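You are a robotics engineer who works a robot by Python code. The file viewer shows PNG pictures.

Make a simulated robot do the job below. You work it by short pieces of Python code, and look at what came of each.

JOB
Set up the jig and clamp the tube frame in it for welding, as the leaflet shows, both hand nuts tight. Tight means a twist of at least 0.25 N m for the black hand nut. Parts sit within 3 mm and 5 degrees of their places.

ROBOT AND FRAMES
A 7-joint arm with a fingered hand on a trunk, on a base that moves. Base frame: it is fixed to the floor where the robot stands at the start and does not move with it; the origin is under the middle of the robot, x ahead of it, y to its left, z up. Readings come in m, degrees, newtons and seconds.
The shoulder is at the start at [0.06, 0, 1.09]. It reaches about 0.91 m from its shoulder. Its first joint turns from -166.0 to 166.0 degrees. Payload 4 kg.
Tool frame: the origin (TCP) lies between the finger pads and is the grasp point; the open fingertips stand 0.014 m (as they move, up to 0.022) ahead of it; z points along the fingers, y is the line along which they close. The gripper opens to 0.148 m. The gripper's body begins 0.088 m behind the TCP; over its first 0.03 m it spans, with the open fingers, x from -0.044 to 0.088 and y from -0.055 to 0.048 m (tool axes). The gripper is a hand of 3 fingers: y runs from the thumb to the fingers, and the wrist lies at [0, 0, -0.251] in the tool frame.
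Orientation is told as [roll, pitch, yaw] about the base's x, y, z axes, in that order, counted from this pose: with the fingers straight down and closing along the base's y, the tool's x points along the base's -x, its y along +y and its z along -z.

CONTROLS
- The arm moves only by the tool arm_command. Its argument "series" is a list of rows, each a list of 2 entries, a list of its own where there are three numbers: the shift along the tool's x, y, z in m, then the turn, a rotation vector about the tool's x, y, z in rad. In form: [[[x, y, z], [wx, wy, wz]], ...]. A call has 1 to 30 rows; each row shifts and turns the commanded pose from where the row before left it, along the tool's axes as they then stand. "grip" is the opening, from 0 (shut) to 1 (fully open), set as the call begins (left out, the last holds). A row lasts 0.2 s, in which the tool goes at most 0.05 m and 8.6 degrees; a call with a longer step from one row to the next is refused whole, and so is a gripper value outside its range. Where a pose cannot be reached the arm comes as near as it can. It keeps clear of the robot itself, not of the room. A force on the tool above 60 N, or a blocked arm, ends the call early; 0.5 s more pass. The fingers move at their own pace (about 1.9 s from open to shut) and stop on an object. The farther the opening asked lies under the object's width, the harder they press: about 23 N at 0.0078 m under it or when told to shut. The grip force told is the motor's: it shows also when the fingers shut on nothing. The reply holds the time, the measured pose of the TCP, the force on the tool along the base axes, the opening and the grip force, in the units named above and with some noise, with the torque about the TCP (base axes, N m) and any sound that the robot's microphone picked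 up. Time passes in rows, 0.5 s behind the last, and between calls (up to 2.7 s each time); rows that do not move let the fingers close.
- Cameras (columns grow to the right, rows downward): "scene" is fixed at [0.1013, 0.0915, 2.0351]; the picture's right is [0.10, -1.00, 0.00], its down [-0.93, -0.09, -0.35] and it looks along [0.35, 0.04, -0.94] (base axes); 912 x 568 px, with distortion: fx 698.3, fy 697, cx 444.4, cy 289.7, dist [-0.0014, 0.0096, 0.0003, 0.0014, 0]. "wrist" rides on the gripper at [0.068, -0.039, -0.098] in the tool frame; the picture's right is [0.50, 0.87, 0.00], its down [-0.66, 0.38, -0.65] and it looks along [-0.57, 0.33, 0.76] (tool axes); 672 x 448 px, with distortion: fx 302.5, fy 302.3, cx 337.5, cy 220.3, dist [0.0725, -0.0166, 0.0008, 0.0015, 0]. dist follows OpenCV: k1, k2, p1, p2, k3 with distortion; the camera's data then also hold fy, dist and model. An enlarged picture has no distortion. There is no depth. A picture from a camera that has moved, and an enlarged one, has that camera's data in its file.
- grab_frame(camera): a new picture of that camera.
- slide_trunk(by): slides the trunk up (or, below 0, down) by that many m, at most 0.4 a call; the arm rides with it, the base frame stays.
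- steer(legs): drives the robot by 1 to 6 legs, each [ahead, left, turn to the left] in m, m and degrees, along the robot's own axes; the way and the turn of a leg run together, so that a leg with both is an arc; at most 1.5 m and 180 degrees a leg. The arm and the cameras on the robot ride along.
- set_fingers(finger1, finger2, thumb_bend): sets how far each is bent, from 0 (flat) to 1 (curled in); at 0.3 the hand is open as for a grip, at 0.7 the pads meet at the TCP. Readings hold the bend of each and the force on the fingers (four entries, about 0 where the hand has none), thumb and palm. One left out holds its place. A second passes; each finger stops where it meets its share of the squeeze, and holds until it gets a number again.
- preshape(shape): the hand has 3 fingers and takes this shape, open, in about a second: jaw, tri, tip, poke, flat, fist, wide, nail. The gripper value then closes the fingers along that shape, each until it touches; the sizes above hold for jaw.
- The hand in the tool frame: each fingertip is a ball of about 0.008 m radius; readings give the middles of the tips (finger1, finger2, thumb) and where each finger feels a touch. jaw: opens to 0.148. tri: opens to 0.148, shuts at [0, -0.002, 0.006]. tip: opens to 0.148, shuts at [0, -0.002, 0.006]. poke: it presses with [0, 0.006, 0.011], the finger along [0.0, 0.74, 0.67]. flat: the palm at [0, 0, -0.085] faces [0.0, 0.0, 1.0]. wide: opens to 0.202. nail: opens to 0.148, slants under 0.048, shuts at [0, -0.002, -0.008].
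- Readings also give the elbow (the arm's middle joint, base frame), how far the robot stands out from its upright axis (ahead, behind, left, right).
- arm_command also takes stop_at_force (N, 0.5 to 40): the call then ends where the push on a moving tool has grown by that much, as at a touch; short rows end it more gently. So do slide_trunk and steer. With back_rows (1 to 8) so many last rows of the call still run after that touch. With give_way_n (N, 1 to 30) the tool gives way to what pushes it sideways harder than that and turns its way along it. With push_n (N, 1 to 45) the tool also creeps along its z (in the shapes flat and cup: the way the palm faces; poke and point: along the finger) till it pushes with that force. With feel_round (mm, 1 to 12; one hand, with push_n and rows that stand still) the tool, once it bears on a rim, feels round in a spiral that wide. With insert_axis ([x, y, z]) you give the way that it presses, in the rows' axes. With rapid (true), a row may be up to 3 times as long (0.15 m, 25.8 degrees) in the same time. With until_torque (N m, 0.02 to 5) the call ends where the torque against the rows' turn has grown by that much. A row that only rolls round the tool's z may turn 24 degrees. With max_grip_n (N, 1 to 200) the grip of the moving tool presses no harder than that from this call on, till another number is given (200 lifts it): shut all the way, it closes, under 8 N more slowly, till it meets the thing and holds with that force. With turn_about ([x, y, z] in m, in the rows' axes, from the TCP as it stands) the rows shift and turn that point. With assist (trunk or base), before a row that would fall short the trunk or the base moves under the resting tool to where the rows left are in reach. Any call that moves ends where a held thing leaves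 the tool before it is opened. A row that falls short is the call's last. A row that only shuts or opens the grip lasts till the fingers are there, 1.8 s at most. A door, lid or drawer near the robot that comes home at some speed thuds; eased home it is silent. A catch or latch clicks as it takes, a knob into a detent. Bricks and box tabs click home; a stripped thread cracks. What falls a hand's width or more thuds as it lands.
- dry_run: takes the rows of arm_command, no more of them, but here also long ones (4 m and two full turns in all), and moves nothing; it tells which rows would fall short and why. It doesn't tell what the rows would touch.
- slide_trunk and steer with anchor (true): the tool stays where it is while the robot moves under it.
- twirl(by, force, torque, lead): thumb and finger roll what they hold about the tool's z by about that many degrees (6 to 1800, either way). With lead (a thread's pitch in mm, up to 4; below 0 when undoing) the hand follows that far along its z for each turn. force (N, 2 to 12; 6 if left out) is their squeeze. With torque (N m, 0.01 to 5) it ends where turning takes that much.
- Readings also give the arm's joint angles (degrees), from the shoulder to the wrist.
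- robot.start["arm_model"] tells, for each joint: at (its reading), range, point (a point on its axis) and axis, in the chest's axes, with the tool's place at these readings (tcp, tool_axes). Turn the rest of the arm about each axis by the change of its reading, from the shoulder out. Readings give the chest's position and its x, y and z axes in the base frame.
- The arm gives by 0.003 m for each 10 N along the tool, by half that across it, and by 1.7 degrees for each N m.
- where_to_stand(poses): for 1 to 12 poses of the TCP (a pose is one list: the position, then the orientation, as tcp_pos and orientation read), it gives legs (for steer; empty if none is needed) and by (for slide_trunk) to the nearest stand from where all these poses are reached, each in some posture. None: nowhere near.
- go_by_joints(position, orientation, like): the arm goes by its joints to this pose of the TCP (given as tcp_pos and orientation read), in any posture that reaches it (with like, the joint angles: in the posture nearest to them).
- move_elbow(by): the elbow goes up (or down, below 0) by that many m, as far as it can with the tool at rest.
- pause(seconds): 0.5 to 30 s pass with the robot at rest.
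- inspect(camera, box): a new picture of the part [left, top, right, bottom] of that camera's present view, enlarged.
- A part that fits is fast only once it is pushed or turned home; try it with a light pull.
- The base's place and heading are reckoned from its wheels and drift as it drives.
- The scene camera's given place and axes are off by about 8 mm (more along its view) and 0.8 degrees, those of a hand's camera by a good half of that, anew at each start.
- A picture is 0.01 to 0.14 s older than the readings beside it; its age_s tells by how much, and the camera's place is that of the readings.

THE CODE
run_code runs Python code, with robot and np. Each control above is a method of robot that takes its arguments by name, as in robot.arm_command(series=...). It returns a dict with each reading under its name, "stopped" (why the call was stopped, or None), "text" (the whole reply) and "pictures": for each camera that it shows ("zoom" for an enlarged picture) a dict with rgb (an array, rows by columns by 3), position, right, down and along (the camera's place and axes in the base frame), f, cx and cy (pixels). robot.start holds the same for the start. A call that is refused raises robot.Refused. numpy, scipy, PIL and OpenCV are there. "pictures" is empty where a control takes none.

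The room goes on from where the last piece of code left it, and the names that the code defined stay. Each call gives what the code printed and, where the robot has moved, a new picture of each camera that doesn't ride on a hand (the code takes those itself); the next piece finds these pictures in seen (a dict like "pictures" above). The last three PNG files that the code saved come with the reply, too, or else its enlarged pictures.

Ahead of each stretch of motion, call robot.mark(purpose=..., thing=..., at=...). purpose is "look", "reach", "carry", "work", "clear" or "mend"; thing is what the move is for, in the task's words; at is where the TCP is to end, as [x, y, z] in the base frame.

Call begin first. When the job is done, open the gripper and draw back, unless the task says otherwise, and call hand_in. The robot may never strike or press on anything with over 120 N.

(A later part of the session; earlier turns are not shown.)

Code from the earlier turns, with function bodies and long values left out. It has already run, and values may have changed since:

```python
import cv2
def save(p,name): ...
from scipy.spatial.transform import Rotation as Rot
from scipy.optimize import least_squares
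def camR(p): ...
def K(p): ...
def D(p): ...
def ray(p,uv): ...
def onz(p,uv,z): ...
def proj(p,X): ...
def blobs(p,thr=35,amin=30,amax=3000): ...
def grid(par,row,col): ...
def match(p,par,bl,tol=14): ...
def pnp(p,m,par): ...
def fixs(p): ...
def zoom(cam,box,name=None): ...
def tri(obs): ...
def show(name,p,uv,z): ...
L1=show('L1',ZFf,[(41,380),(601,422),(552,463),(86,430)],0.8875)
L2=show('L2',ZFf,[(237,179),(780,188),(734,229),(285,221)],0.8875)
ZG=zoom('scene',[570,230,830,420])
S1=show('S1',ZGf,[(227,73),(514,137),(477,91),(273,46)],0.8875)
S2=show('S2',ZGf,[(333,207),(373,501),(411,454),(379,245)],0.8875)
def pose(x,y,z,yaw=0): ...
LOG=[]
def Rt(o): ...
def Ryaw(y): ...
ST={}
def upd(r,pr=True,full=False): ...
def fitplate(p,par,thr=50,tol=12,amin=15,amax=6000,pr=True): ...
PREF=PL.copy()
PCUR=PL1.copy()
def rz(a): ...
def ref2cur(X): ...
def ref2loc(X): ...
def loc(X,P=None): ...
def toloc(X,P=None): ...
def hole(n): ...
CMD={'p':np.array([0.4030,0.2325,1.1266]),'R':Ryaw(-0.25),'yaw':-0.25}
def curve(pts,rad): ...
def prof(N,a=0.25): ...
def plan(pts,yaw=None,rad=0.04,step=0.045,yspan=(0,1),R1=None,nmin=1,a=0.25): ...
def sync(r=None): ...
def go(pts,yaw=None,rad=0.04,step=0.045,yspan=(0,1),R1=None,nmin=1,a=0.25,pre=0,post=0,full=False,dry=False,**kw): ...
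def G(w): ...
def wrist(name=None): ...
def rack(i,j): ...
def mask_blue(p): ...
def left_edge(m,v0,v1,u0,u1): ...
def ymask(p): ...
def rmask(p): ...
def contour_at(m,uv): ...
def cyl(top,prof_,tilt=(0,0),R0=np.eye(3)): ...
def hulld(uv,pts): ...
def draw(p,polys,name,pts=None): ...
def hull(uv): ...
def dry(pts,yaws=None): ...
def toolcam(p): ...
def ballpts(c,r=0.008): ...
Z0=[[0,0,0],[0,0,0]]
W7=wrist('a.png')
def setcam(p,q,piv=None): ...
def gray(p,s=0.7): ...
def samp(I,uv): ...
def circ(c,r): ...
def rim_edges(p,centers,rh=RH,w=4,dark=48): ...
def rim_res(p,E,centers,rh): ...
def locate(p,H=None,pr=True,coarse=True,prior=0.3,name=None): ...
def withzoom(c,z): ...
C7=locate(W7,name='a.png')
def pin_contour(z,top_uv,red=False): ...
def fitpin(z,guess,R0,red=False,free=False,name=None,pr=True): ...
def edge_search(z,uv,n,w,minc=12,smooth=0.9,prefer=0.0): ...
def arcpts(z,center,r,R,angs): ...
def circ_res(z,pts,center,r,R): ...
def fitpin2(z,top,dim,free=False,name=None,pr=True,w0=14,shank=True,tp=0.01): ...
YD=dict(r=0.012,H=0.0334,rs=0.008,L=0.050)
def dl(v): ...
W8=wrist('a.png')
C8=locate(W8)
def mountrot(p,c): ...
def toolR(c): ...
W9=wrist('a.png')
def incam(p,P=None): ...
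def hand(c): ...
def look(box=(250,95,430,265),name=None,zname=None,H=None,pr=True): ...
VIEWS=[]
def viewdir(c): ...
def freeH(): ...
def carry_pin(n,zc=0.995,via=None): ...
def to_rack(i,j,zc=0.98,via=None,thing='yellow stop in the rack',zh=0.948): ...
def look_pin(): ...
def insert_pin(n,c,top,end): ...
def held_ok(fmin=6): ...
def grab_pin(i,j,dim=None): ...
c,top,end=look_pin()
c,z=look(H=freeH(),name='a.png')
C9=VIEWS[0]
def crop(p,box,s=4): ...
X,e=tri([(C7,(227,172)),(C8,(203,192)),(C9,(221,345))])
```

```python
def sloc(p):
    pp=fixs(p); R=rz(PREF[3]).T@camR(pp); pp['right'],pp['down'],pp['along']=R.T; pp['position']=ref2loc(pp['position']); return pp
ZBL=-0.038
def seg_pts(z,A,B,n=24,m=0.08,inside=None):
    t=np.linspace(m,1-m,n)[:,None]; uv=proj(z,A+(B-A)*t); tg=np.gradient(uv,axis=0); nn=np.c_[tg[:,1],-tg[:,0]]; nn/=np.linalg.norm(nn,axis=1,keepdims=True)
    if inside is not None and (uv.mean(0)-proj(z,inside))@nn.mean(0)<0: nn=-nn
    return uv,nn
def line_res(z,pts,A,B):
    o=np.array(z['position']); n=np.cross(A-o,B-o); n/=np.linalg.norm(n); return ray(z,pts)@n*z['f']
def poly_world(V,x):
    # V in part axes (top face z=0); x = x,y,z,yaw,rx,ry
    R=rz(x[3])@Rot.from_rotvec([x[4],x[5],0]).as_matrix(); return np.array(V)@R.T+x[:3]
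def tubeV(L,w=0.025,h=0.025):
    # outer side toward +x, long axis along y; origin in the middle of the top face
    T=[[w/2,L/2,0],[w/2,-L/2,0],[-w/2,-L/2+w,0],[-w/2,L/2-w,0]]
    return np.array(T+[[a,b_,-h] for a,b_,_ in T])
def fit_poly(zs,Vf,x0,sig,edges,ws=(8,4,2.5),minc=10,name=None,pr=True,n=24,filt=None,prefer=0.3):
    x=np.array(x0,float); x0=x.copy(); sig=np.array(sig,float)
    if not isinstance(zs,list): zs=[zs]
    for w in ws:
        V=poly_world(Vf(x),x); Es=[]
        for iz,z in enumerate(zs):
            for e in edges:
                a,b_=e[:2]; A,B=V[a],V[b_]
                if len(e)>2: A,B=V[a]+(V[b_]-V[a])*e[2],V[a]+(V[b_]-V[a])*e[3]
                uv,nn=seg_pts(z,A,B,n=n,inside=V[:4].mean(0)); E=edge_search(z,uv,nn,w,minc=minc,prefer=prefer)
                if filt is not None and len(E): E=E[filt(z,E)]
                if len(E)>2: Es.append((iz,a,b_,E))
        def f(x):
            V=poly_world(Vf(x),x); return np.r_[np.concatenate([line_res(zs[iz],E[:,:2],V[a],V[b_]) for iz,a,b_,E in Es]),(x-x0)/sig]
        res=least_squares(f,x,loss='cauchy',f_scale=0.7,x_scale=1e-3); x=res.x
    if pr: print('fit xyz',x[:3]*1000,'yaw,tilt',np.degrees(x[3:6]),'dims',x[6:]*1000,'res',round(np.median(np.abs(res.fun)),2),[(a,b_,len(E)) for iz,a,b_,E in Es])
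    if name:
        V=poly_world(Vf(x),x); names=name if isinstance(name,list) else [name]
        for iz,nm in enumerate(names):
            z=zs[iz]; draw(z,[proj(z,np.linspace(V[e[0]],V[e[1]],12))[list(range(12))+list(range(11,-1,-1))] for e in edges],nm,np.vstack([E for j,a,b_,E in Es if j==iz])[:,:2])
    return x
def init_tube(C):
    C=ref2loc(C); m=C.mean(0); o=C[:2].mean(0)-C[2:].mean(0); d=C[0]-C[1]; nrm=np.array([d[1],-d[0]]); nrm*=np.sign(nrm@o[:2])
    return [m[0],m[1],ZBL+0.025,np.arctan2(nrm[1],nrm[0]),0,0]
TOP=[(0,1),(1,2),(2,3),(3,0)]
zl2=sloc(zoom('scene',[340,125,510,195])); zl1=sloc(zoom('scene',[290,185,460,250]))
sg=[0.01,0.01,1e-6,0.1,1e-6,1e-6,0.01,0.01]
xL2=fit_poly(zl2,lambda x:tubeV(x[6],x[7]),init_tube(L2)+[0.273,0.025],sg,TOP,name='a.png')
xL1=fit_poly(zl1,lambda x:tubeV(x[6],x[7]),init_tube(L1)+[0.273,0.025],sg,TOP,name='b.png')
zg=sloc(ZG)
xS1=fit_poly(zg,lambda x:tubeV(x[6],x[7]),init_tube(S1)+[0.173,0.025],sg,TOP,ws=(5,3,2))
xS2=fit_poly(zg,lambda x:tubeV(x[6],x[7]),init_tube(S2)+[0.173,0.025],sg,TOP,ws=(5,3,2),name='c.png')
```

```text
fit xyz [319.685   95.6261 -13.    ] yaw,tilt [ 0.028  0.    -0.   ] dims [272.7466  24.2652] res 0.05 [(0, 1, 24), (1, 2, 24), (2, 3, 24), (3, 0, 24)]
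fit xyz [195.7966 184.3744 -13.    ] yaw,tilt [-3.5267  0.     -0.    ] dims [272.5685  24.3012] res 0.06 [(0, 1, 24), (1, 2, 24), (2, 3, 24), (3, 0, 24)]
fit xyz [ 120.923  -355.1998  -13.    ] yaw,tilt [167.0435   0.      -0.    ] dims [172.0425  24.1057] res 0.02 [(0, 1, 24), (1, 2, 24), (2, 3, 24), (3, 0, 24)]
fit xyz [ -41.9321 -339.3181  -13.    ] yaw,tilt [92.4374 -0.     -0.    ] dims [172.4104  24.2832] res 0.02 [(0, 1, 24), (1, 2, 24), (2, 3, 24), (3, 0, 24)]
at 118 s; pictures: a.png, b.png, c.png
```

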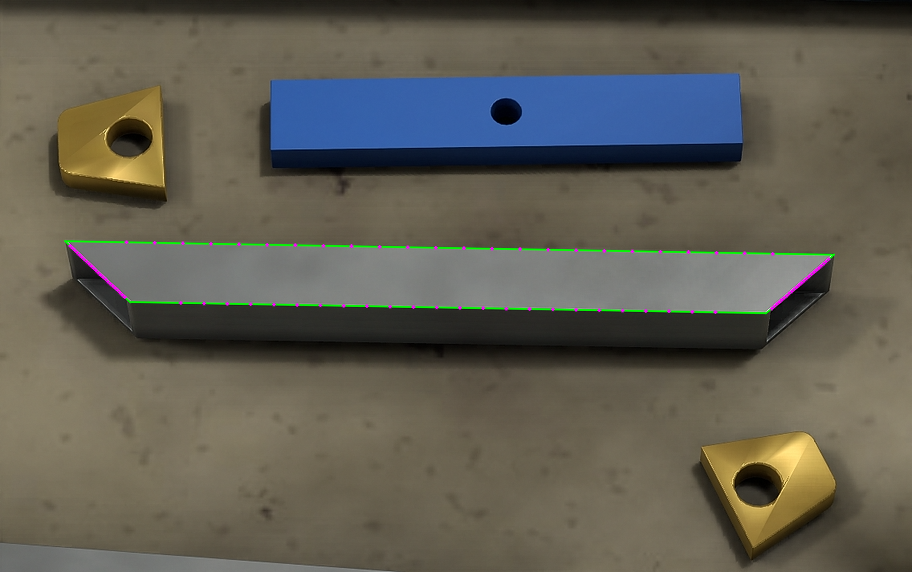

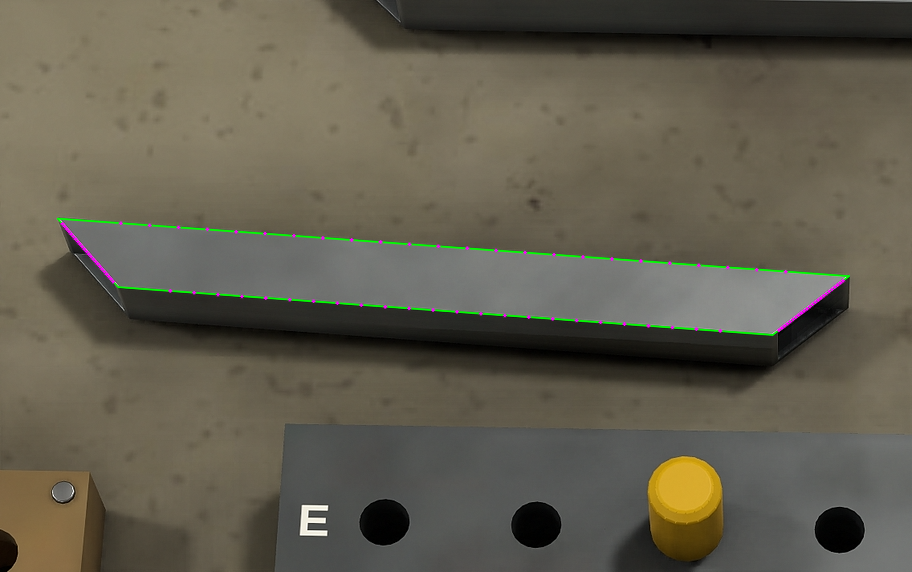

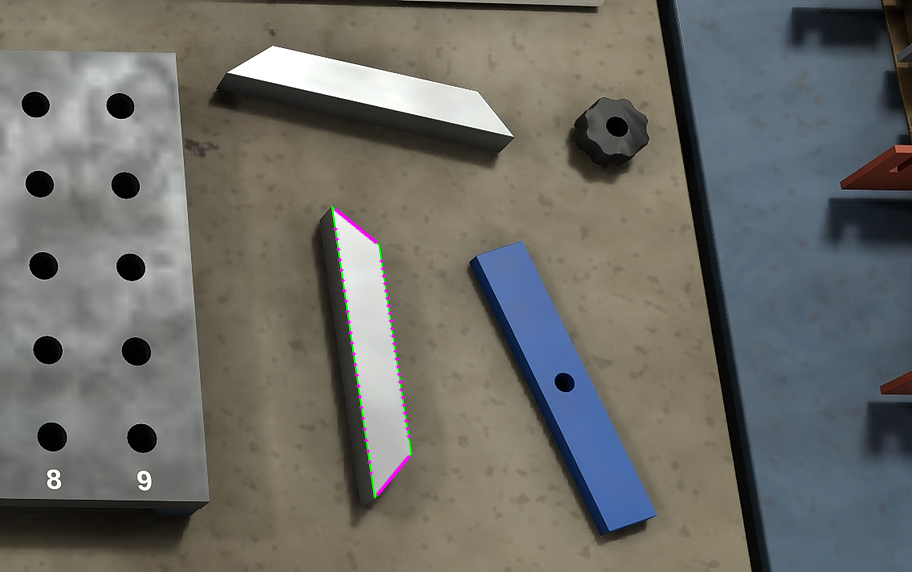

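```python
SL=sloc(robot.start['pictures']['scene'])
bl_,br_=onz(SL,[(523,225),(750,232)],ZBL+0.003); print(bl_,br_)
def ony(p,uv,y):
    d=ray(p,uv)[0]; o=p['position']; return o+d*(y-o[1])/d[1]
print('top',ony(SL,(541,68),bl_[1]),ony(SL,(805,76),br_[1]))
print('bench back',onz(SL,[(400,106),(400,92)],ZBL),'shoulder',toloc([0.125,0.1025,1.09]))
OFF=np.array([0.0013,-0.0010,0.0006])
def W(X): return loc(X)+OFF
PY=np.degrees(PCUR[3])
def lean(deg,az=0):
    a=np.radians(az)+PCUR[3]; return -np.radians(deg)*np.array([-np.sin(a),np.cos(a),0])
def tube_tcp(x,side=+1,h=0.018):
    # side=+1: two fingers on the outer side; returns TCP (plate frame) and hand yaw (plate frame)
    n=np.array([np.cos(x[3]),np.sin(x[3]),0]); return np.r_[x[:2],x[2]-0.025+h]+side*0.0063*n, np.degrees(x[3])-90*side
gL2,yw=tube_tcp(xL2); gL2=gL2+[-0.0008,0,0.001]; print(gL2,yw,W(gL2))
p=CMD['p']
pts=[[p[0],p[1],0.98],W([0.13,0.04,0.085]),W(gL2+[-0.012,0,0.08]),W(gL2+[-0.004,0,0.032])]
go(pts,yaw=yw+PY,R1=lean(8),rad=[0.035,0.08,0.04],dry=True)
go(pts+[W(gL2)],yaw=yw+PY,R1=lean(8),rad=[0.035,0.08,0.04,0.01],dry=True)
```

```text
[ 0.1938 -0.0922 -0.035 ] [ 0.1873 -0.5148 -0.035 ]
top [ 0.3362 -0.0922  0.2353] [ 0.3397 -0.5148  0.2226]
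bench back [[ 0.4547  0.1463 -0.038 ]
 [ 0.4882  0.1475 -0.038 ]] shoulder [-0.3586  0.0707  0.1905]
[ 0.3252  0.0956 -0.019 ] -89.97203204600979 [0.8057 0.1827 0.8811]
14 every row is in reach
fingertips at the last pose, as now bent (base frame): [[0.814, 0.207, 0.91], [0.818, 0.157, 0.91], [0.773, 0.178, 0.903]]
15 every row is in reach
fingertips at the last pose, as now bent (base frame): [[0.818, 0.207, 0.878], [0.822, 0.158, 0.878], [0.778, 0.179, 0.871]]
at 118 s; pictures: scene
```

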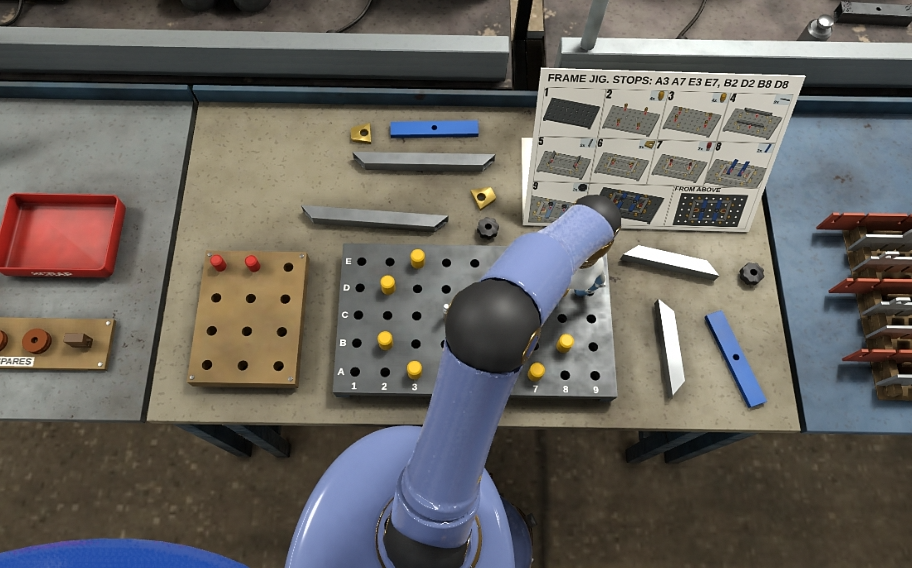

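```python
gL2[2]+=0.0015
robot.mark(purpose='reach',thing='far long tube',at=W(gL2).tolist())
p=CMD['p']
pts=[[p[0],p[1],0.98],W([0.13,0.04,0.085]),W(gL2+[-0.012,0,0.08]),W(gL2+[-0.004,0,0.032])]
r=go(pts,yaw=yw+PY,R1=lean(8),rad=[0.035,0.08,0.04],yspan=(0.12,0.92),grip=G(0.062),post=1)
print(r['joint angles'],r['trunk travel left (down, up)'],r['fingertips'])
w=wrist('a.png'); c=incam(w); print(hand(c))
V=poly_world(tubeV(0.2726,0.0243),xL2)
draw(c,[proj(c,np.linspace(V[a],V[b_],30))[list(range(30))+list(range(29,-1,-1))] for a,b_ in TOP],'b.png')
```

```text
t 121.6 stop None pos [0.8014 0.1809 0.9153] ori [8.1, -0.2, -85.3] F [-0.3, -0.8, 0.8] T [-0.02, -0.02, 0.0] w 0.063 gf 0.0 snd None
  rows 15 meas-cmd mm [-0.3265 -1.4339  0.6719]
[-8.4, 65.6, -4.5, 36.7, 4.0, 69.7, 0.8] [-0.525, 0.065] [[0.0346, 0.0193, 0.006], [-0.033, 0.0188, 0.0051], [0.0001, -0.0389, 0.0054]]
[0.3212 0.0938 0.0138]
at 122 s; pictures: scene, a.png, b.png
```

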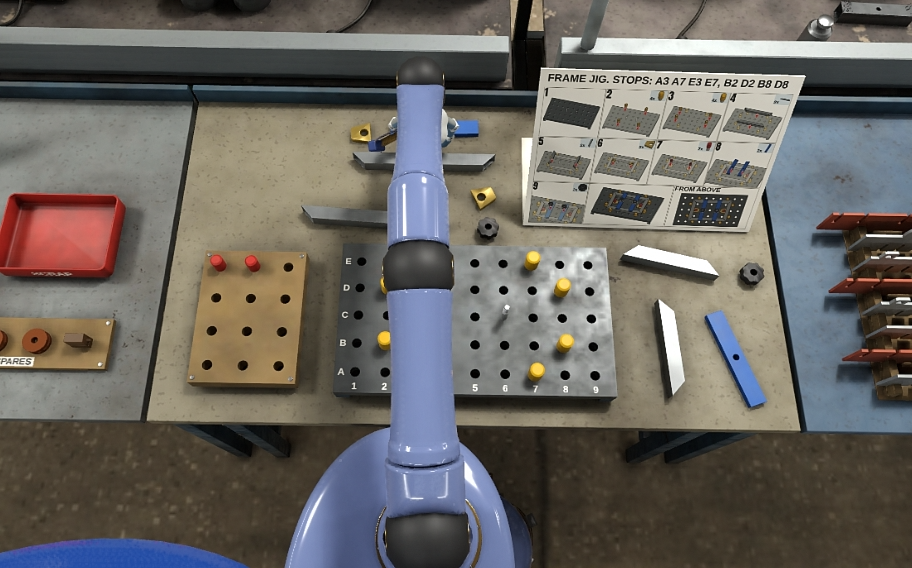

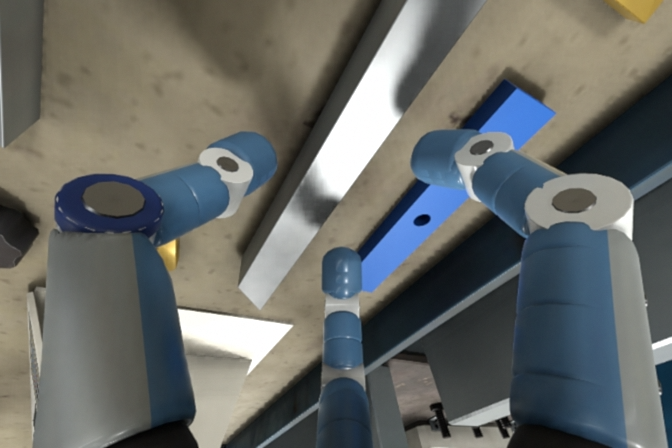

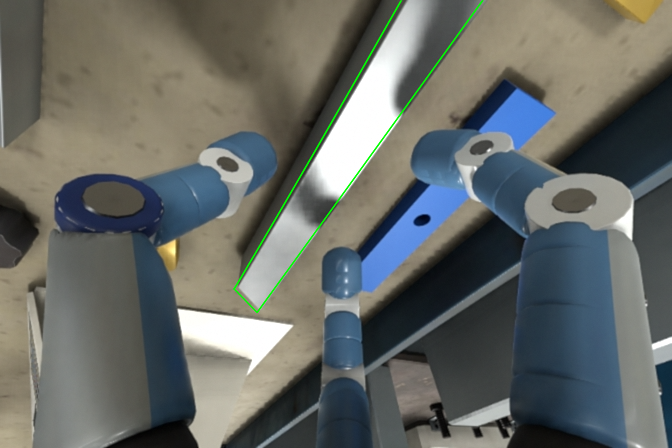

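```python
TE=[(0,1,0.25,1),(1,2),(2,3,0,0.8),(6,7,0,0.8)]
x=fit_poly(c,lambda x:tubeV(0.2726,0.0243),xL2[:6],[0.01,0.01,0.01,0.01,0.002,0.002],TE,ws=(7,4,2.5),name='a.png',n=40,prefer=0.2)
print((x-xL2[:6])[:3]*1000)
x2=fit_poly(c,lambda x:tubeV(0.2726,0.0243),xL2[:6],[0.01,0.01,1e-5,0.01,0.002,0.002],TE,ws=(7,4,2.5),n=40,prefer=0.2)
print(onz(c,(422,220),ZBL+0.012),ref2loc([0.8774,0.1747,0.8745]))
```

```text
fit xyz [322.5346  93.8129 -16.0315] yaw,tilt [-0.0325  0.0153 -0.0634] dims [] res 0.09 [(0, 1, 40), (1, 2, 40), (2, 3, 40), (6, 7, 40)]
[ 2.8496 -1.8132 -3.0315]
fit xyz [321.3378  98.3072 -13.0005] yaw,tilt [-0.0362  0.0516 -0.6598] dims [] res 0.16 [(0, 1, 40), (1, 2, 40), (2, 3, 40), (6, 7, 40)]
[ 0.398   0.0772 -0.026 ] [ 0.3977  0.0764 -0.0259]
at 122 s; pictures: a.png
```

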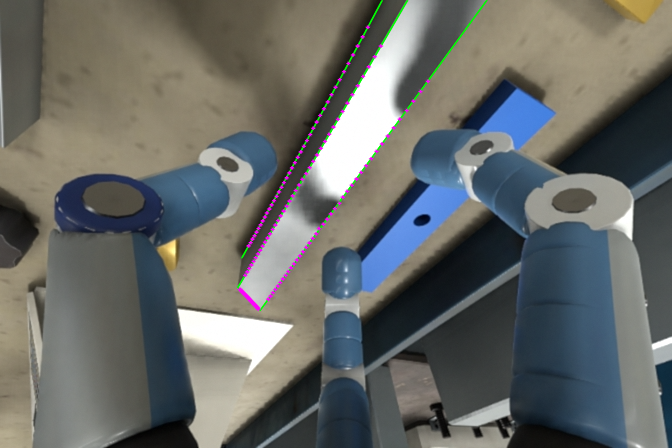

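```python
t=CMD['p']+dl([0.006,0.0013,-0.0323])
robot.mark(purpose='reach',thing='far long tube',at=t.tolist())
r=go([t+dl([-0.001,0,0.018]),t],rad=0.008,step=0.012)
r=upd(robot.arm_command(series=[Z0],grip=G(0.010)),full=True)
w=wrist('a.png'); c=incam(w); print(hand(c))
x=fit_poly(c,lambda x:tubeV(0.2726,0.0243),[0.3218,0.0955,-0.0143,0,0,0],[0.01,0.01,0.01,0.02,0.01,0.01],[(0,1,0.25,0.4),(0,1,0.65,1),(1,2),(2,3,0,0.75),(6,7,0,0.45)],ws=(7,4,2.5),name='b.png',n=40,prefer=0.2)
```

```text
t 122.5 stop None pos [0.8031 0.1824 0.9023] ori [5.1, -0.3, -85.3] F [0.6, -0.3, 0.8] T [0.0, -0.01, 0.01] w 0.063 gf 0.1 snd None
  rows 4 meas-cmd mm [-4.499  -1.7238 19.9719]
t: 124.7
tcp_pos: [0.8029, 0.1824, 0.9028]
orientation: [5.1, -0.3, -85.2]
contact_force: [0.3, 0.1, 0.4]
mean force: [0.05, 0.12, -0.08]
ft_torque: [0.0, -0.01, 0.03]
gripper_width: 0.0092
gripper_force: 0.0
shape: jaw
bend: [0.68, 0.68, 0.67]
finger forces: [0.0, 0.0, 0.0, 0.0, 0.0, 0.1]
fingertips: [[0.01, 0.0049, 0.006], [-0.0095, 0.0062, 0.0059], [-0.0001, -0.0131, 0.0051]]
joint angles: [-7.3, 79.2, -2.6, 11.0, 2.2, 84.7, 1.8]
elbow: [0.4621, 0.143, 1.1196]
joints allow a turn about the tool's z of: [170.0, -170.0]
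trunk travel left (down, up): [-0.525, 0.065]
robot x, y, heading: [0.0654, 0.1017, -0.2]
stands out: [0.78, 0.333, 0.327, 0.327]
chest position: [0.0655, 0.1017, 1.091]
chest axes: [[1.0, -0.0037, -0.0002], [0.0037, 1.0, -0.0001], [0.0002, 0.0001, 1.0]]
[0.3235 0.0944 0.0042]
fit xyz [321.9176  94.0758 -14.6075] yaw,tilt [-0.0647 -0.064   0.1155] dims [] res 0.07 [(0, 1, 40), (0, 1, 40), (1, 2, 40), (2, 3, 27), (6, 7, 12)]
at 125 s; pictures: scene, a.png, b.png
```

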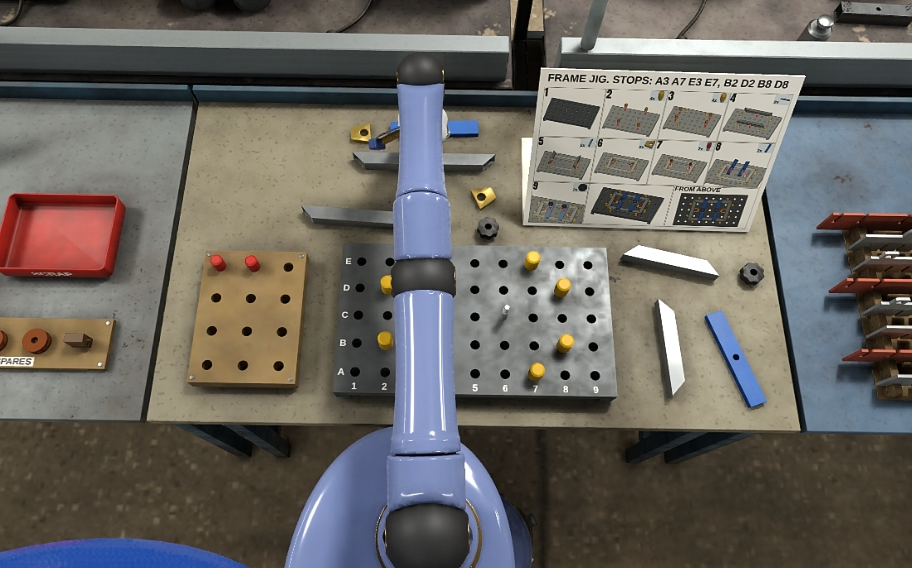

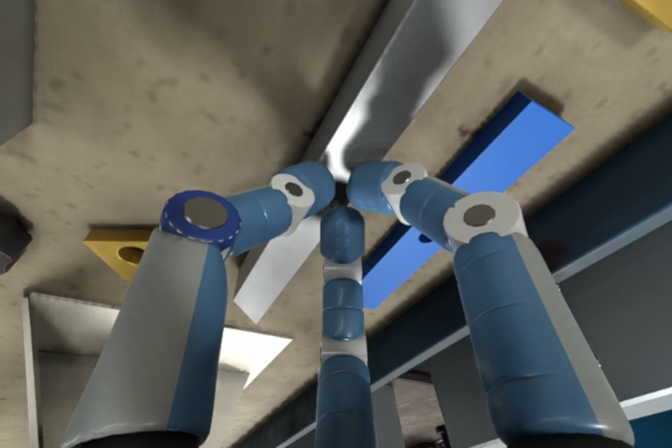

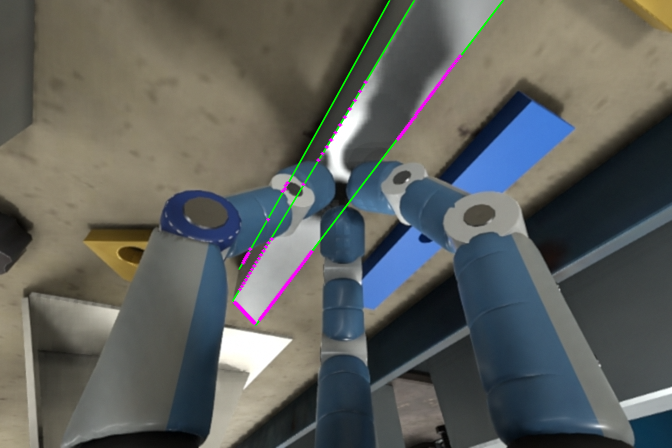

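```python
print(LOG[-2]['text'][:600]); print([k for k in LOG[-2]])
def curtilt(): return Rot.from_matrix(CMD['R']@Ryaw(CMD['yaw']).T).as_rotvec()
TILT=[lean(8)]
def go(pts,yaw=None,rad=0.04,step=0.045,yspan=(0,1),R1=None,nmin=1,a=0.25,pre=0,post=0,full=False,dry=False,**kw):
    R1=TILT[0] if R1 is None else R1
    rows,p,R,y=plan(pts,yaw,rad,step,yspan,R1,nmin,a)
    rows=[Z0]*pre+rows+[Z0]*post
    if dry:
        print(len(rows),robot.dry_run(series=rows[:30])['text']); return
    for i in range(0,len(rows),30):
        r=upd(robot.arm_command(series=rows[i:i+30],**kw),full=full)
        if r['stopped'] or 'short' in r['text']: break
    TILT[0]=np.array(R1,float)
    CMD['p'],CMD['R'],CMD['yaw']=p,R,y
    e=np.array(r['tcp_pos'])-p
    print('  rows',len(rows),'meas-cmd mm',e*1000)
    if 'short' in r['text']: print(r['text'][:500]); sync(); raise Exception('fell short')
    return r
# where does the commanded pose stand now?
print(robot.dry_run(series=[Z0])['text'])
print(np.array(ST['tcp_pos'])+np.array(ST['fingertips'])@Rt(ST['orientation']).T)
```

```text
t: 122.5
tcp_pos: [0.8031, 0.1824, 0.9023]
orientation: [5.1, -0.3, -85.3]
contact_force: [0.6, -0.3, 0.8]
ft_torque: [0.0, -0.01, 0.01]
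gripper_width: 0.063
gripper_force: 0.1
shape: jaw
bend: [0.53, 0.54, 0.53]
finger forces: [0.1, 0.0, 0.1, 0.0, 0.0, 0.0]
fingertips: [[0.0346, 0.0193, 0.006], [-0.033, 0.0188, 0.0051], [0.0001, -0.0389, 0.0054]]
joint angles: [-7.3, 79.3, -2.6, 10.9, 2.2, 84.7, 1.8]
elbow: [0.4621, 0.143, 1.1196]
out of reach, approached as far as the arm can: row 2 (row 2: the arm is stretched; short by 0.006 m and 1.0 degrees)
joints allow a turn about the tool's z of: [17
['stopped', 'text', 't', 'tcp_pos', 'orientation', 'contact_force', 'ft_torque', 'gripper_width', 'gripper_force', 'shape', 'bend', 'finger forces', 'fingertips', 'joint angles', 'elbow', 'out of reach, approached as far as the arm can', "joints allow a turn about the tool's z of", 'trunk travel left (down, up)', 'robot x, y, heading', 'stands out', 'chest position', 'chest axes']
every row is in reach
fingertips at the last pose, as now bent (base frame): [[0.808, 0.192, 0.898], [0.811, 0.172, 0.898], [0.791, 0.181, 0.896]]
[[0.8075 0.1928 0.8972]
 [0.8104 0.1735 0.8975]
 [0.7904 0.1812 0.8966]]
at 125 s; pictures: scene
```

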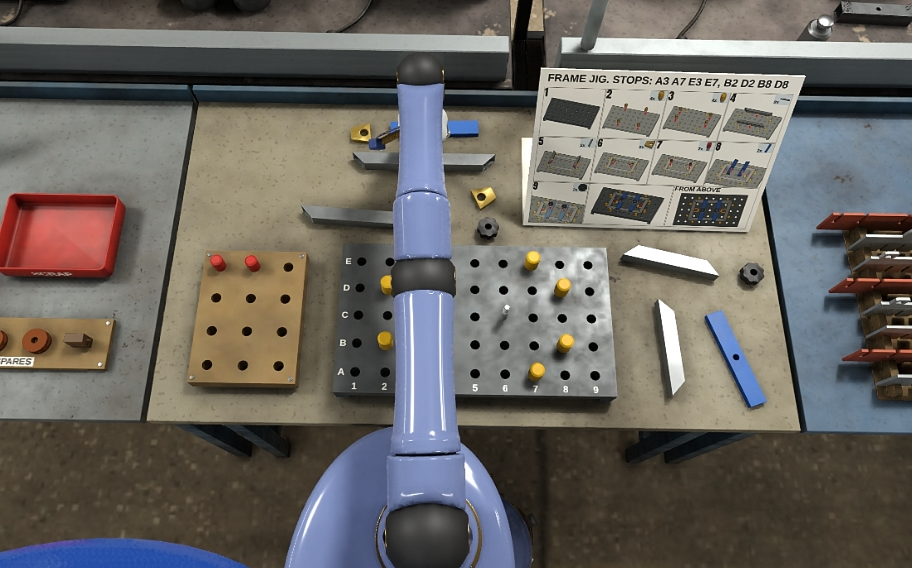

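```python
import re, ast
def dtips(row):
    t=robot.dry_run(series=[row])['text']; return np.array(ast.literal_eval(re.search(r'base frame\): (\[\[.*\]\])',t).group(1)))
def sync(pr=True):
    t0=dtips(Z0); A=np.array([(dtips([(1.5*e).tolist(),[0,0,0]])-t0).mean(0)/1.5 for e in np.eye(3)]).T
    U,_,Vt=np.linalg.svd(A); R=U@Vt
    m=np.mean([dtips([(R.T@np.full(3,k*0.00025)).tolist(),[0,0,0]]).mean(0)-k*0.00025 for k in range(4)],0)
    p=m-R@np.array(ST['fingertips']).mean(0)
    y=Rot.from_matrix(R@np.diag([-1.,1,-1])).as_euler('xyz',degrees=True)[2]
    if pr: print('sync: moved belief by',(p-CMD['p'])*1000,'deg',np.degrees(Rot.from_matrix(R@CMD['R'].T).as_rotvec()),'meas-cmd',(np.array(ST['tcp_pos'])-p)*1000)
    CMD['p']=p; CMD['R']=R; CMD['yaw']=y+360*round((CMD['yaw']-y)/360)
sync(); print(CMD, np.degrees(curtilt()))
d=np.array([0.3219+0.0055,0.0950,-0.0146-0.025+0.0205])-hand(c); print(d)
t=CMD['p']+dl(d)
robot.mark(purpose='mend',thing='far long tube',at=t.tolist())
r=go([t+dl([-0.002,0,0.0225])],yaw=-90+PY,R1=lean(8),nmin=3,grip=G(0.062))
r=go([t],step=0.010)
print(r['fingertips'],r['joint angles'])
w=wrist('a.png'); c=incam(w); print(hand(c))
x=fit_poly(c,lambda x:tubeV(0.2726,0.0243),[0.3218,0.0955,-0.0143,0,0,0],[0.01,0.01,0.01,0.02,0.01,0.01],[(0,1,0.35,1),(1,2),(2,3,0,0.7),(6,7,0,0.7)],ws=(7,4,2.5),name='b.png',n=40,prefer=0.2)
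```

```text
sync: moved belief by [-4.0549 -2.4474 20.9172] deg [ 0.3781 -5.0988 -0.0095] meas-cmd [-0.6441  0.7236 -0.4453]
{'p': array([0.8035, 0.1817, 0.9032]), 'R': array([[-0.0827,  0.9926,  0.0889],
       [ 0.9966,  0.0824,  0.0066],
       [-0.0008,  0.0891, -0.996 ]]), 'yaw': np.float64(-85.25776571501862)} [ 0.3776 -5.0988  0.002 ]
[ 0.0039  0.0006 -0.0233]
t 125.7 stop None pos [0.8049 0.1828 0.9015] ori [7.8, -0.1, -85.2] F [-0.5, 0.5, -0.5] T [-0.02, -0.04, 0.03] w 0.0622 gf 0.0 snd None
  rows 3 meas-cmd mm [-0.4787  0.3307 -0.8963]
t 126.7 stop None pos [0.8061 0.1828 0.8803] ori [7.8, -0.1, -85.2] F [0.1, 0.0, -0.6] T [-0.01, 0.0, 0.03] w 0.0625 gf 0.0 snd None
  rows 3 meas-cmd mm [-1.2719  0.1659  0.4037]
[[0.0339, 0.019, 0.0062], [-0.0339, 0.0205, 0.0053], [-0.0005, -0.0391, 0.0062]] [-8.6, 70.7, -5.3, 32.3, 4.9, 69.3, 0.7]
[ 0.327   0.0943 -0.0184]
fit xyz [321.2842  93.1585 -13.8684] yaw,tilt [-0.0262  0.2803 -0.2473] dims [] res 0.07 [(0, 1, 39), (1, 2, 40), (2, 3, 40), (6, 7, 40)]
at 127 s; pictures: scene, a.png, b.png
```

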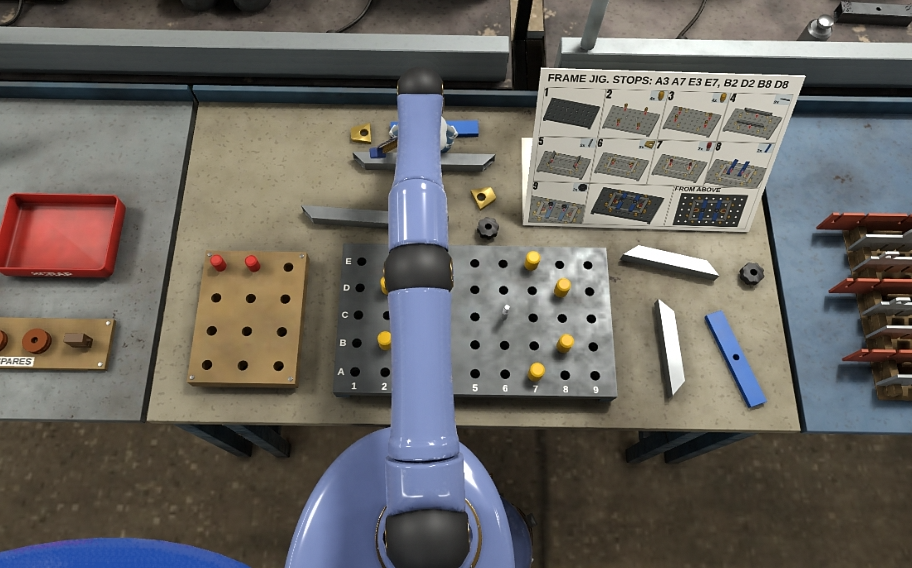

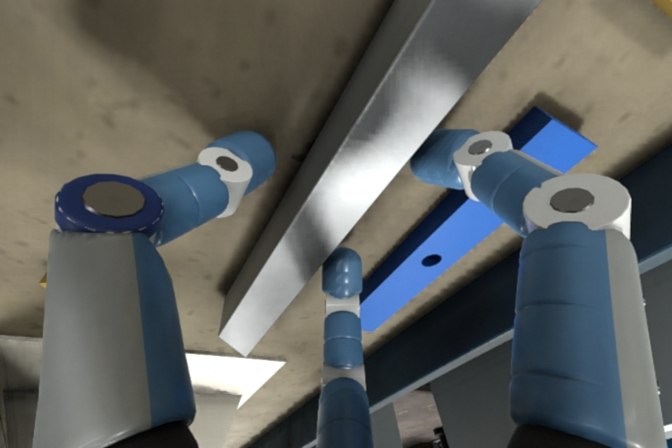

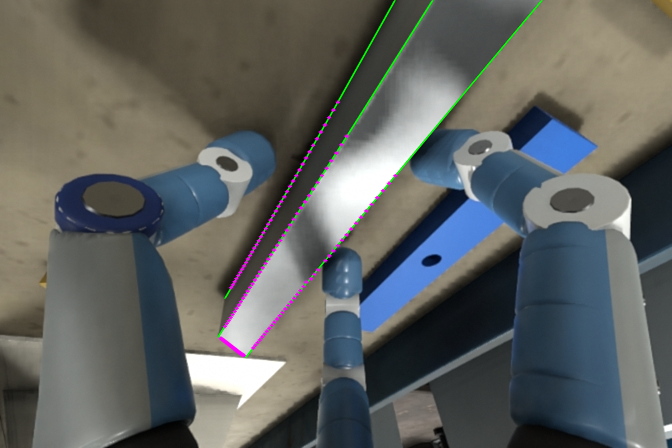

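```python
robot.mark(purpose='reach',thing='far long tube',at=CMD['p'].tolist())
r=upd(robot.arm_command(series=[Z0],grip=0.0),full=True)
w=wrist('a.png'); c=incam(w); print(hand(c))
TEH=[(0,1,0.35,0.44),(0,1,0.68,1),(1,2),(2,3,0,0.35),(2,3,0.5,0.7),(6,7,0,0.3),(6,7,0.55,0.7)]
x=fit_poly(c,lambda x:tubeV(0.2726,0.0243),x,[0.01,0.01,0.01,0.02,0.01,0.01],TEH,ws=(7,4,2.5),name='b.png',n=30,prefer=0.2)
```

```text
t: 128.4
tcp_pos: [0.8063, 0.1829, 0.8807]
orientation: [7.9, -0.3, -85.2]
contact_force: [1.4, -0.1, 0.6]
mean force: [0.28, 0.02, 0.09]
ft_torque: [0.02, -0.03, -0.02]
gripper_width: 0.0299
gripper_force: 0.1
shape: jaw
bend: [0.62, 0.63, 0.6]
finger forces: [1.1, 1.1, 0.0, 0.0, 1.0, 0.0]
fingertips: [[0.0174, 0.0117, 0.0073], [-0.0178, 0.0105, 0.007], [0.0001, -0.0279, 0.0068]]
touch: [[0.0178, 0.0047, 0.0064], [-0.0184, 0.0048, 0.0068], [0.0006, -0.0213, 0.0065]]
joint angles: [-8.6, 70.7, -5.3, 32.3, 4.9, 69.2, 0.7]
elbow: [0.4525, 0.1469, 1.1658]
joints allow a turn about the tool's z of: [180.0, -180.0]
trunk travel left (down, up): [-0.525, 0.065]
robot x, y, heading: [0.0654, 0.1017, -0.2]
stands out: [0.781, 0.333, 0.327, 0.327]
chest position: [0.0655, 0.1035, 1.0889]
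chest axes: [[1.0, -0.0037, -0.0002], [0.0037, 1.0, -0.0001], [0.0002, 0.0001, 1.0]]
[ 0.3272  0.0944 -0.018 ]
fit xyz [320.4945  92.7037 -14.019 ] yaw,tilt [ 0.1296  0.3489 -0.1552] dims [] res 0.07 [(0, 1, 30), (0, 1, 30), (1, 2, 30), (2, 3, 30), (2, 3, 30), (6, 7, 30), (6, 7, 30)]
at 128 s; pictures: scene, a.png, b.png
```

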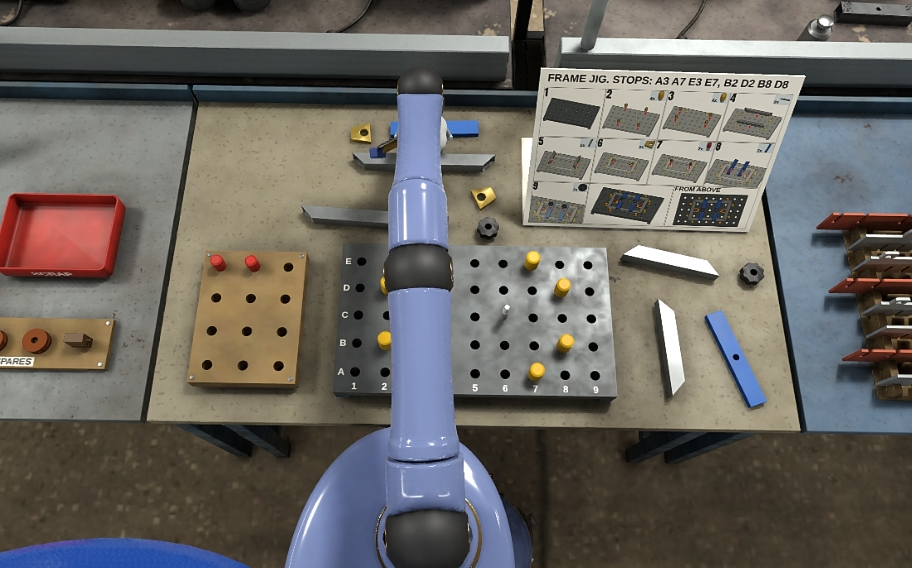

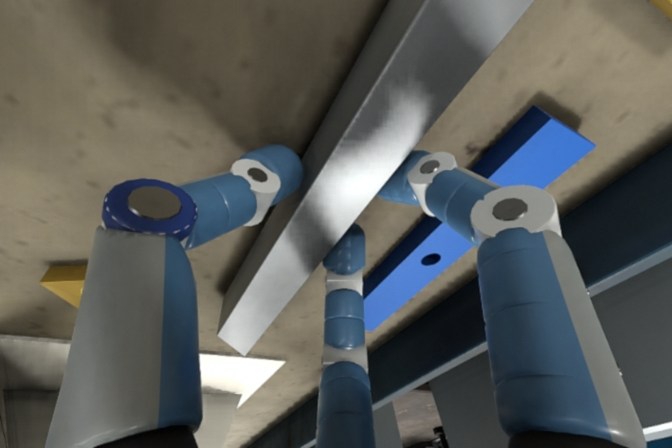

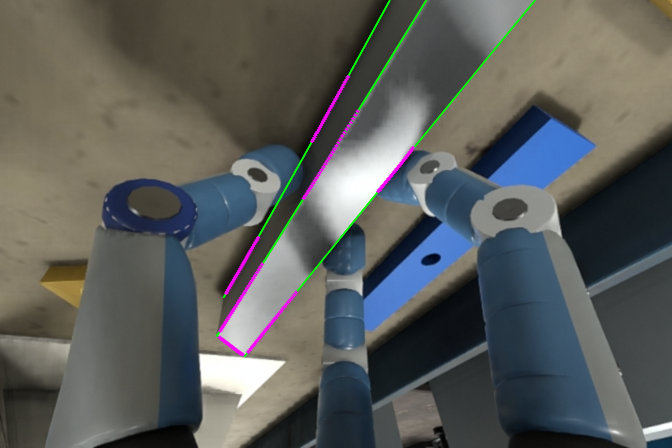

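```python
r=upd(robot.arm_command(series=[Z0]*2,grip=0.0)); print(r['fingertips'],r['finger forces'],r.get('touch'))
w=wrist('a.png'); c=incam(w); print(hand(c))
x=fit_poly(c,lambda x:tubeV(0.2726,0.0243),x,[0.01,0.01,0.01,0.02,0.01,0.05],TEH,ws=(9,4,2.5),name='b.png',n=30,prefer=0.2)
```

```text
t 129.3 stop None pos [0.8072 0.1822 0.8813] ori [7.8, -0.2, -85.2] F [1.4, 0.8, 0.8] T [0.02, 0.05, -0.01] w 0.0184 gf 16.8 snd None
[[0.0079, 0.0069, 0.0077], [-0.0078, 0.0067, 0.0079], [0.0006, -0.0294, 0.0069]] [3.0, 3.0, 0.0, 0.0, 4.5, 0.0] [[0.0084, 0.0012, 0.0075], [-0.0083, 0.0004, 0.0069], [0.0002, -0.0242, 0.006]]
[ 0.3271  0.0955 -0.0183]
fit xyz [317.6902  98.5621  -9.2975] yaw,tilt [-0.956   1.8901 -0.3048] dims [] res 0.34 [(0, 1, 12), (0, 1, 19), (1, 2, 30), (2, 3, 20), (2, 3, 14), (6, 7, 29)]
at 129 s; pictures: scene, a.png, b.png
```

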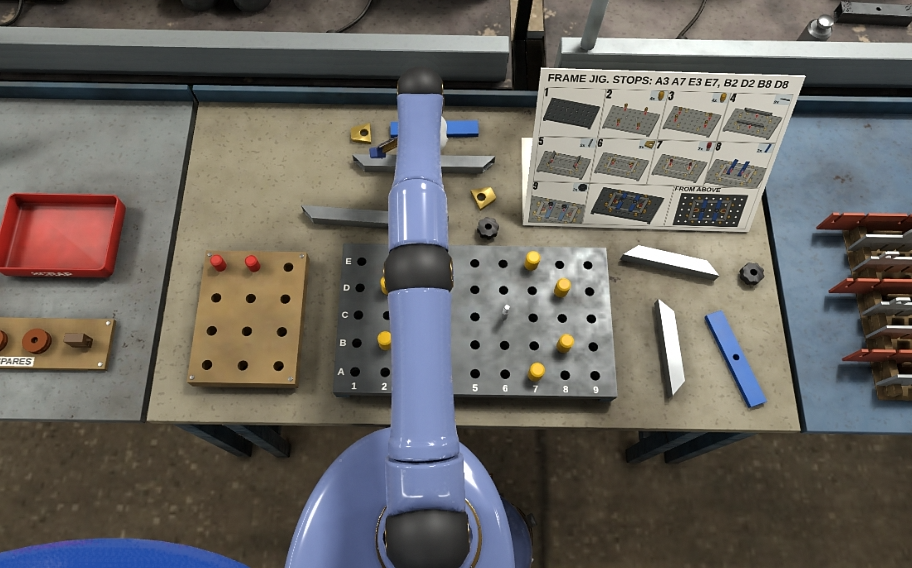

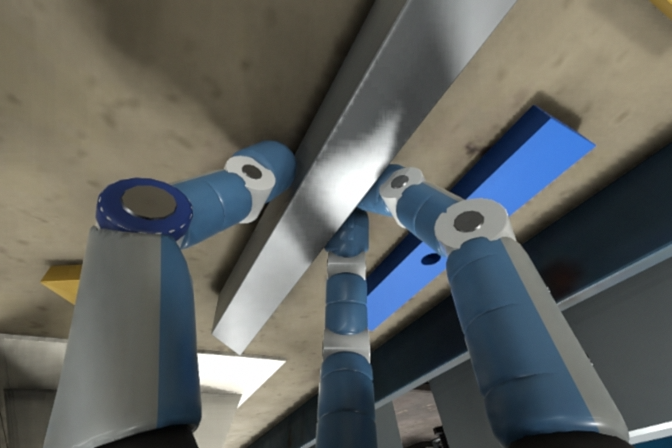

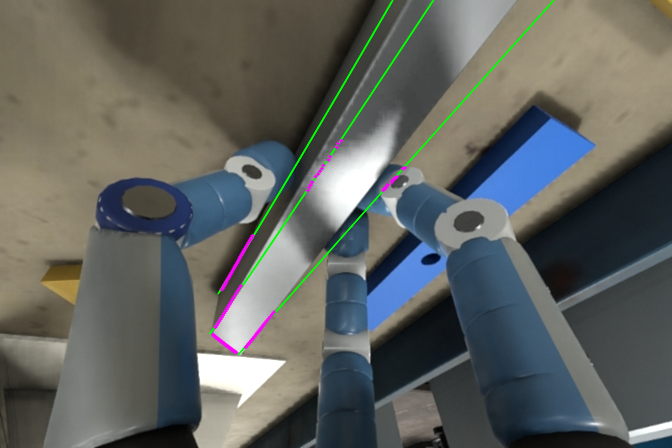

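```python
r=upd(robot.arm_command(series=[Z0]*2)); print(r['fingertips'],r['finger forces'],r.get('touch'),r['bend'])
w=wrist('a.png'); c=incam(w); print(hand(c))
x=fit_poly(c,lambda x:tubeV(0.2726,0.0243),[0.3165,0.093,-0.014,0,0,0],[0.01,0.01,0.01,0.02,0.01,0.05],TEH,ws=(9,4,2.5),name='b.png',n=30,prefer=0.2)
```

```text
t 129.8 stop None pos [0.807  0.1829 0.8797] ori [7.7, -0.2, -85.2] F [-1.3, -0.6, 0.2] T [-0.02, 0.06, 0.01] w 0.0209 gf 22.5 snd None
[[0.0046, 0.0055, 0.005], [-0.0049, 0.0063, 0.0053], [0.0007, -0.0292, 0.0056]] [23.8, 23.9, 0.0, 0.0, 25.2, 0.1] [[0.0029, 0.0035, 0.0056], [-0.0034, 0.003, 0.0051], [0.0, -0.0246, 0.0064]] [0.7, 0.7, 0.59]
[ 0.3265  0.0954 -0.0189]
fit xyz [314.413   94.4957 -13.5392] yaw,tilt [ 0.3049  0.1303 -5.2773] dims [] res 0.09 [(0, 1, 27), (0, 1, 30), (1, 2, 28), (2, 3, 30), (2, 3, 30), (6, 7, 30), (6, 7, 30)]
at 130 s; pictures: scene, a.png, b.png
```

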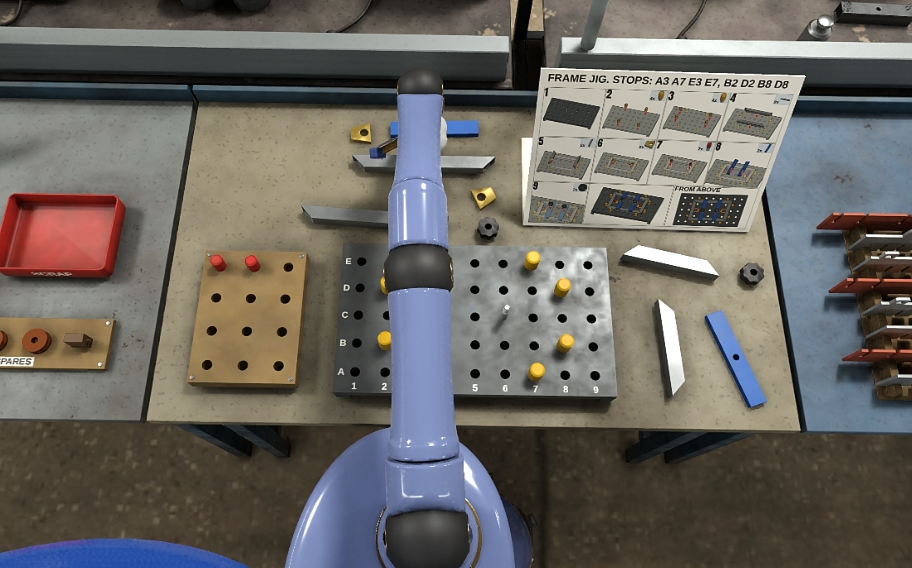

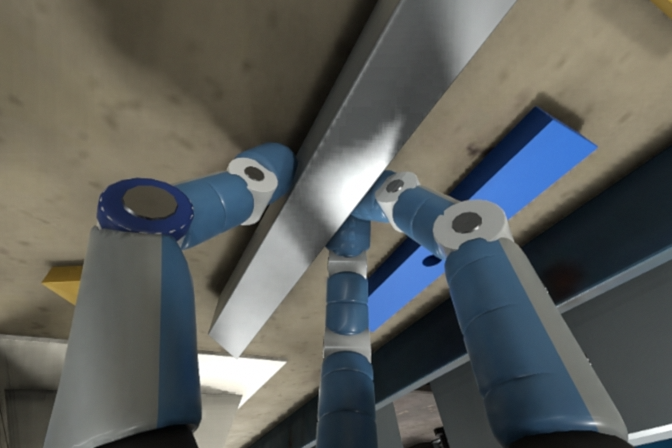

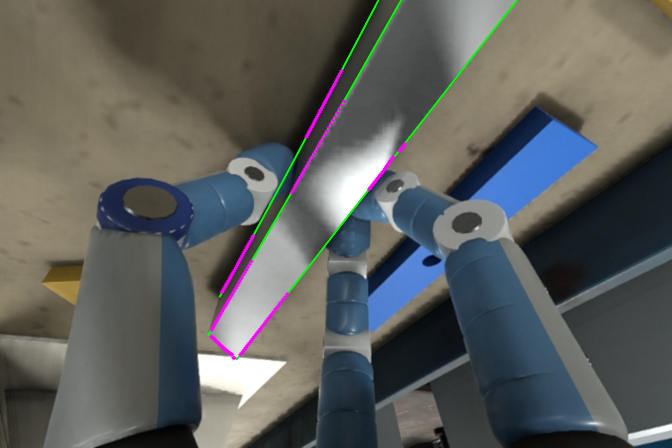

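```python
def Rx_(x): return rz(x[3])@Rot.from_rotvec([x[4],x[5],0]).as_matrix()
def target(c,x,xs,level=True):
    # commanded pose that takes the held part from pose x (seen by camera c) to xs
    xs=np.r_[xs,np.zeros(6-len(xs))]; x=np.array(x[:6],float)
    if not level: xs[4:6]=x[4:6]
    dR=Rx_(xs)@Rx_(x).T; h=hand(c); d=dR@(h-x[:3])+xs[:3]-h
    Rn_=rz(PCUR[3])@dR@rz(PCUR[3]).T@CMD['R']
    y=CMD['yaw']+np.degrees(xs[3]-x[3])
    for i in range(3):
        e=Rot.from_matrix(Rn_@Ryaw(y).T).as_rotvec(); y+=np.degrees(e[2])
    e=Rot.from_matrix(Rn_@Ryaw(y).T).as_rotvec()
    return CMD['p']+dl(d),y,e
t,y,e=target(c,x,[0.0725,0,0.025+0.040,0]); print(t,y,np.degrees(e))
robot.mark(purpose='carry',thing='long tube to stops E3 and E7',at=(t-[0,0,0.04]).tolist())
p=CMD['p']; zc=t[2]+0.012
pts=[[p[0]-0.008,p[1],zc],np.r_[W([0.17,0.07,0])[:2],zc],t+[0,0,0.012],t]
r=go(pts,yaw=y,R1=e,rad=[0.05,0.06,0.012],step=0.028,yspan=(0.4,0.9),a=0.3,post=2)
print(r['fingertips'],r['finger forces'],r.get('mean force'))
c,z=look(box=(160,150,420,400),H=freeH(),name='a.png')
x=fit_poly(c,lambda x:tubeV(0.2726,0.0243),[0.0725,0,0.065,0,0,0],[0.01,0.01,0.01,0.02,0.02,0.05],TEH,ws=(9,4,2.5),name='b.png',n=30,prefer=0.2)
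```

```text
[0.5735 0.0684 0.9573] -85.56805671377526 [ 0.0527 -2.7275  0.    ]
t 133.8 stop None pos [0.5737 0.0684 0.9571] ori [2.6, -0.1, -85.3] F [-0.4, 0.0, -3.2] T [0.01, -0.05, 0.03] w 0.0209 gf 22.7 snd None
  rows 19 meas-cmd mm [ 0.1626 -0.0075 -0.2443]
[[0.0046, 0.0055, 0.005], [-0.0049, 0.0063, 0.0053], [0.0007, -0.0292, 0.0056]] [0.0, 0.0, 0.1, 0.0, 23.6, 0.0] [-0.01, 0.23, -3.77]
locate: holes 6 dq mm [-0.456   0.8009  0.3763] deg [0.1162 0.0565 0.0594] rh 8.1 res 0.05
hand in plate frame [85.1345  1.9598 57.4879] tilt [ 2.7305 -0.0619]  cmd-hand [ 0.6417 -2.1281  0.3283]
fit xyz [73.1745  0.2593 63.7417] yaw,tilt [ 0.1622  0.6654 -1.7514] dims [] res 0.1 [(0, 1, 28), (0, 1, 28), (1, 2, 29), (2, 3, 30), (2, 3, 30), (6, 7, 28), (6, 7, 30)]
at 134 s; pictures: scene, a.png, b.png
```

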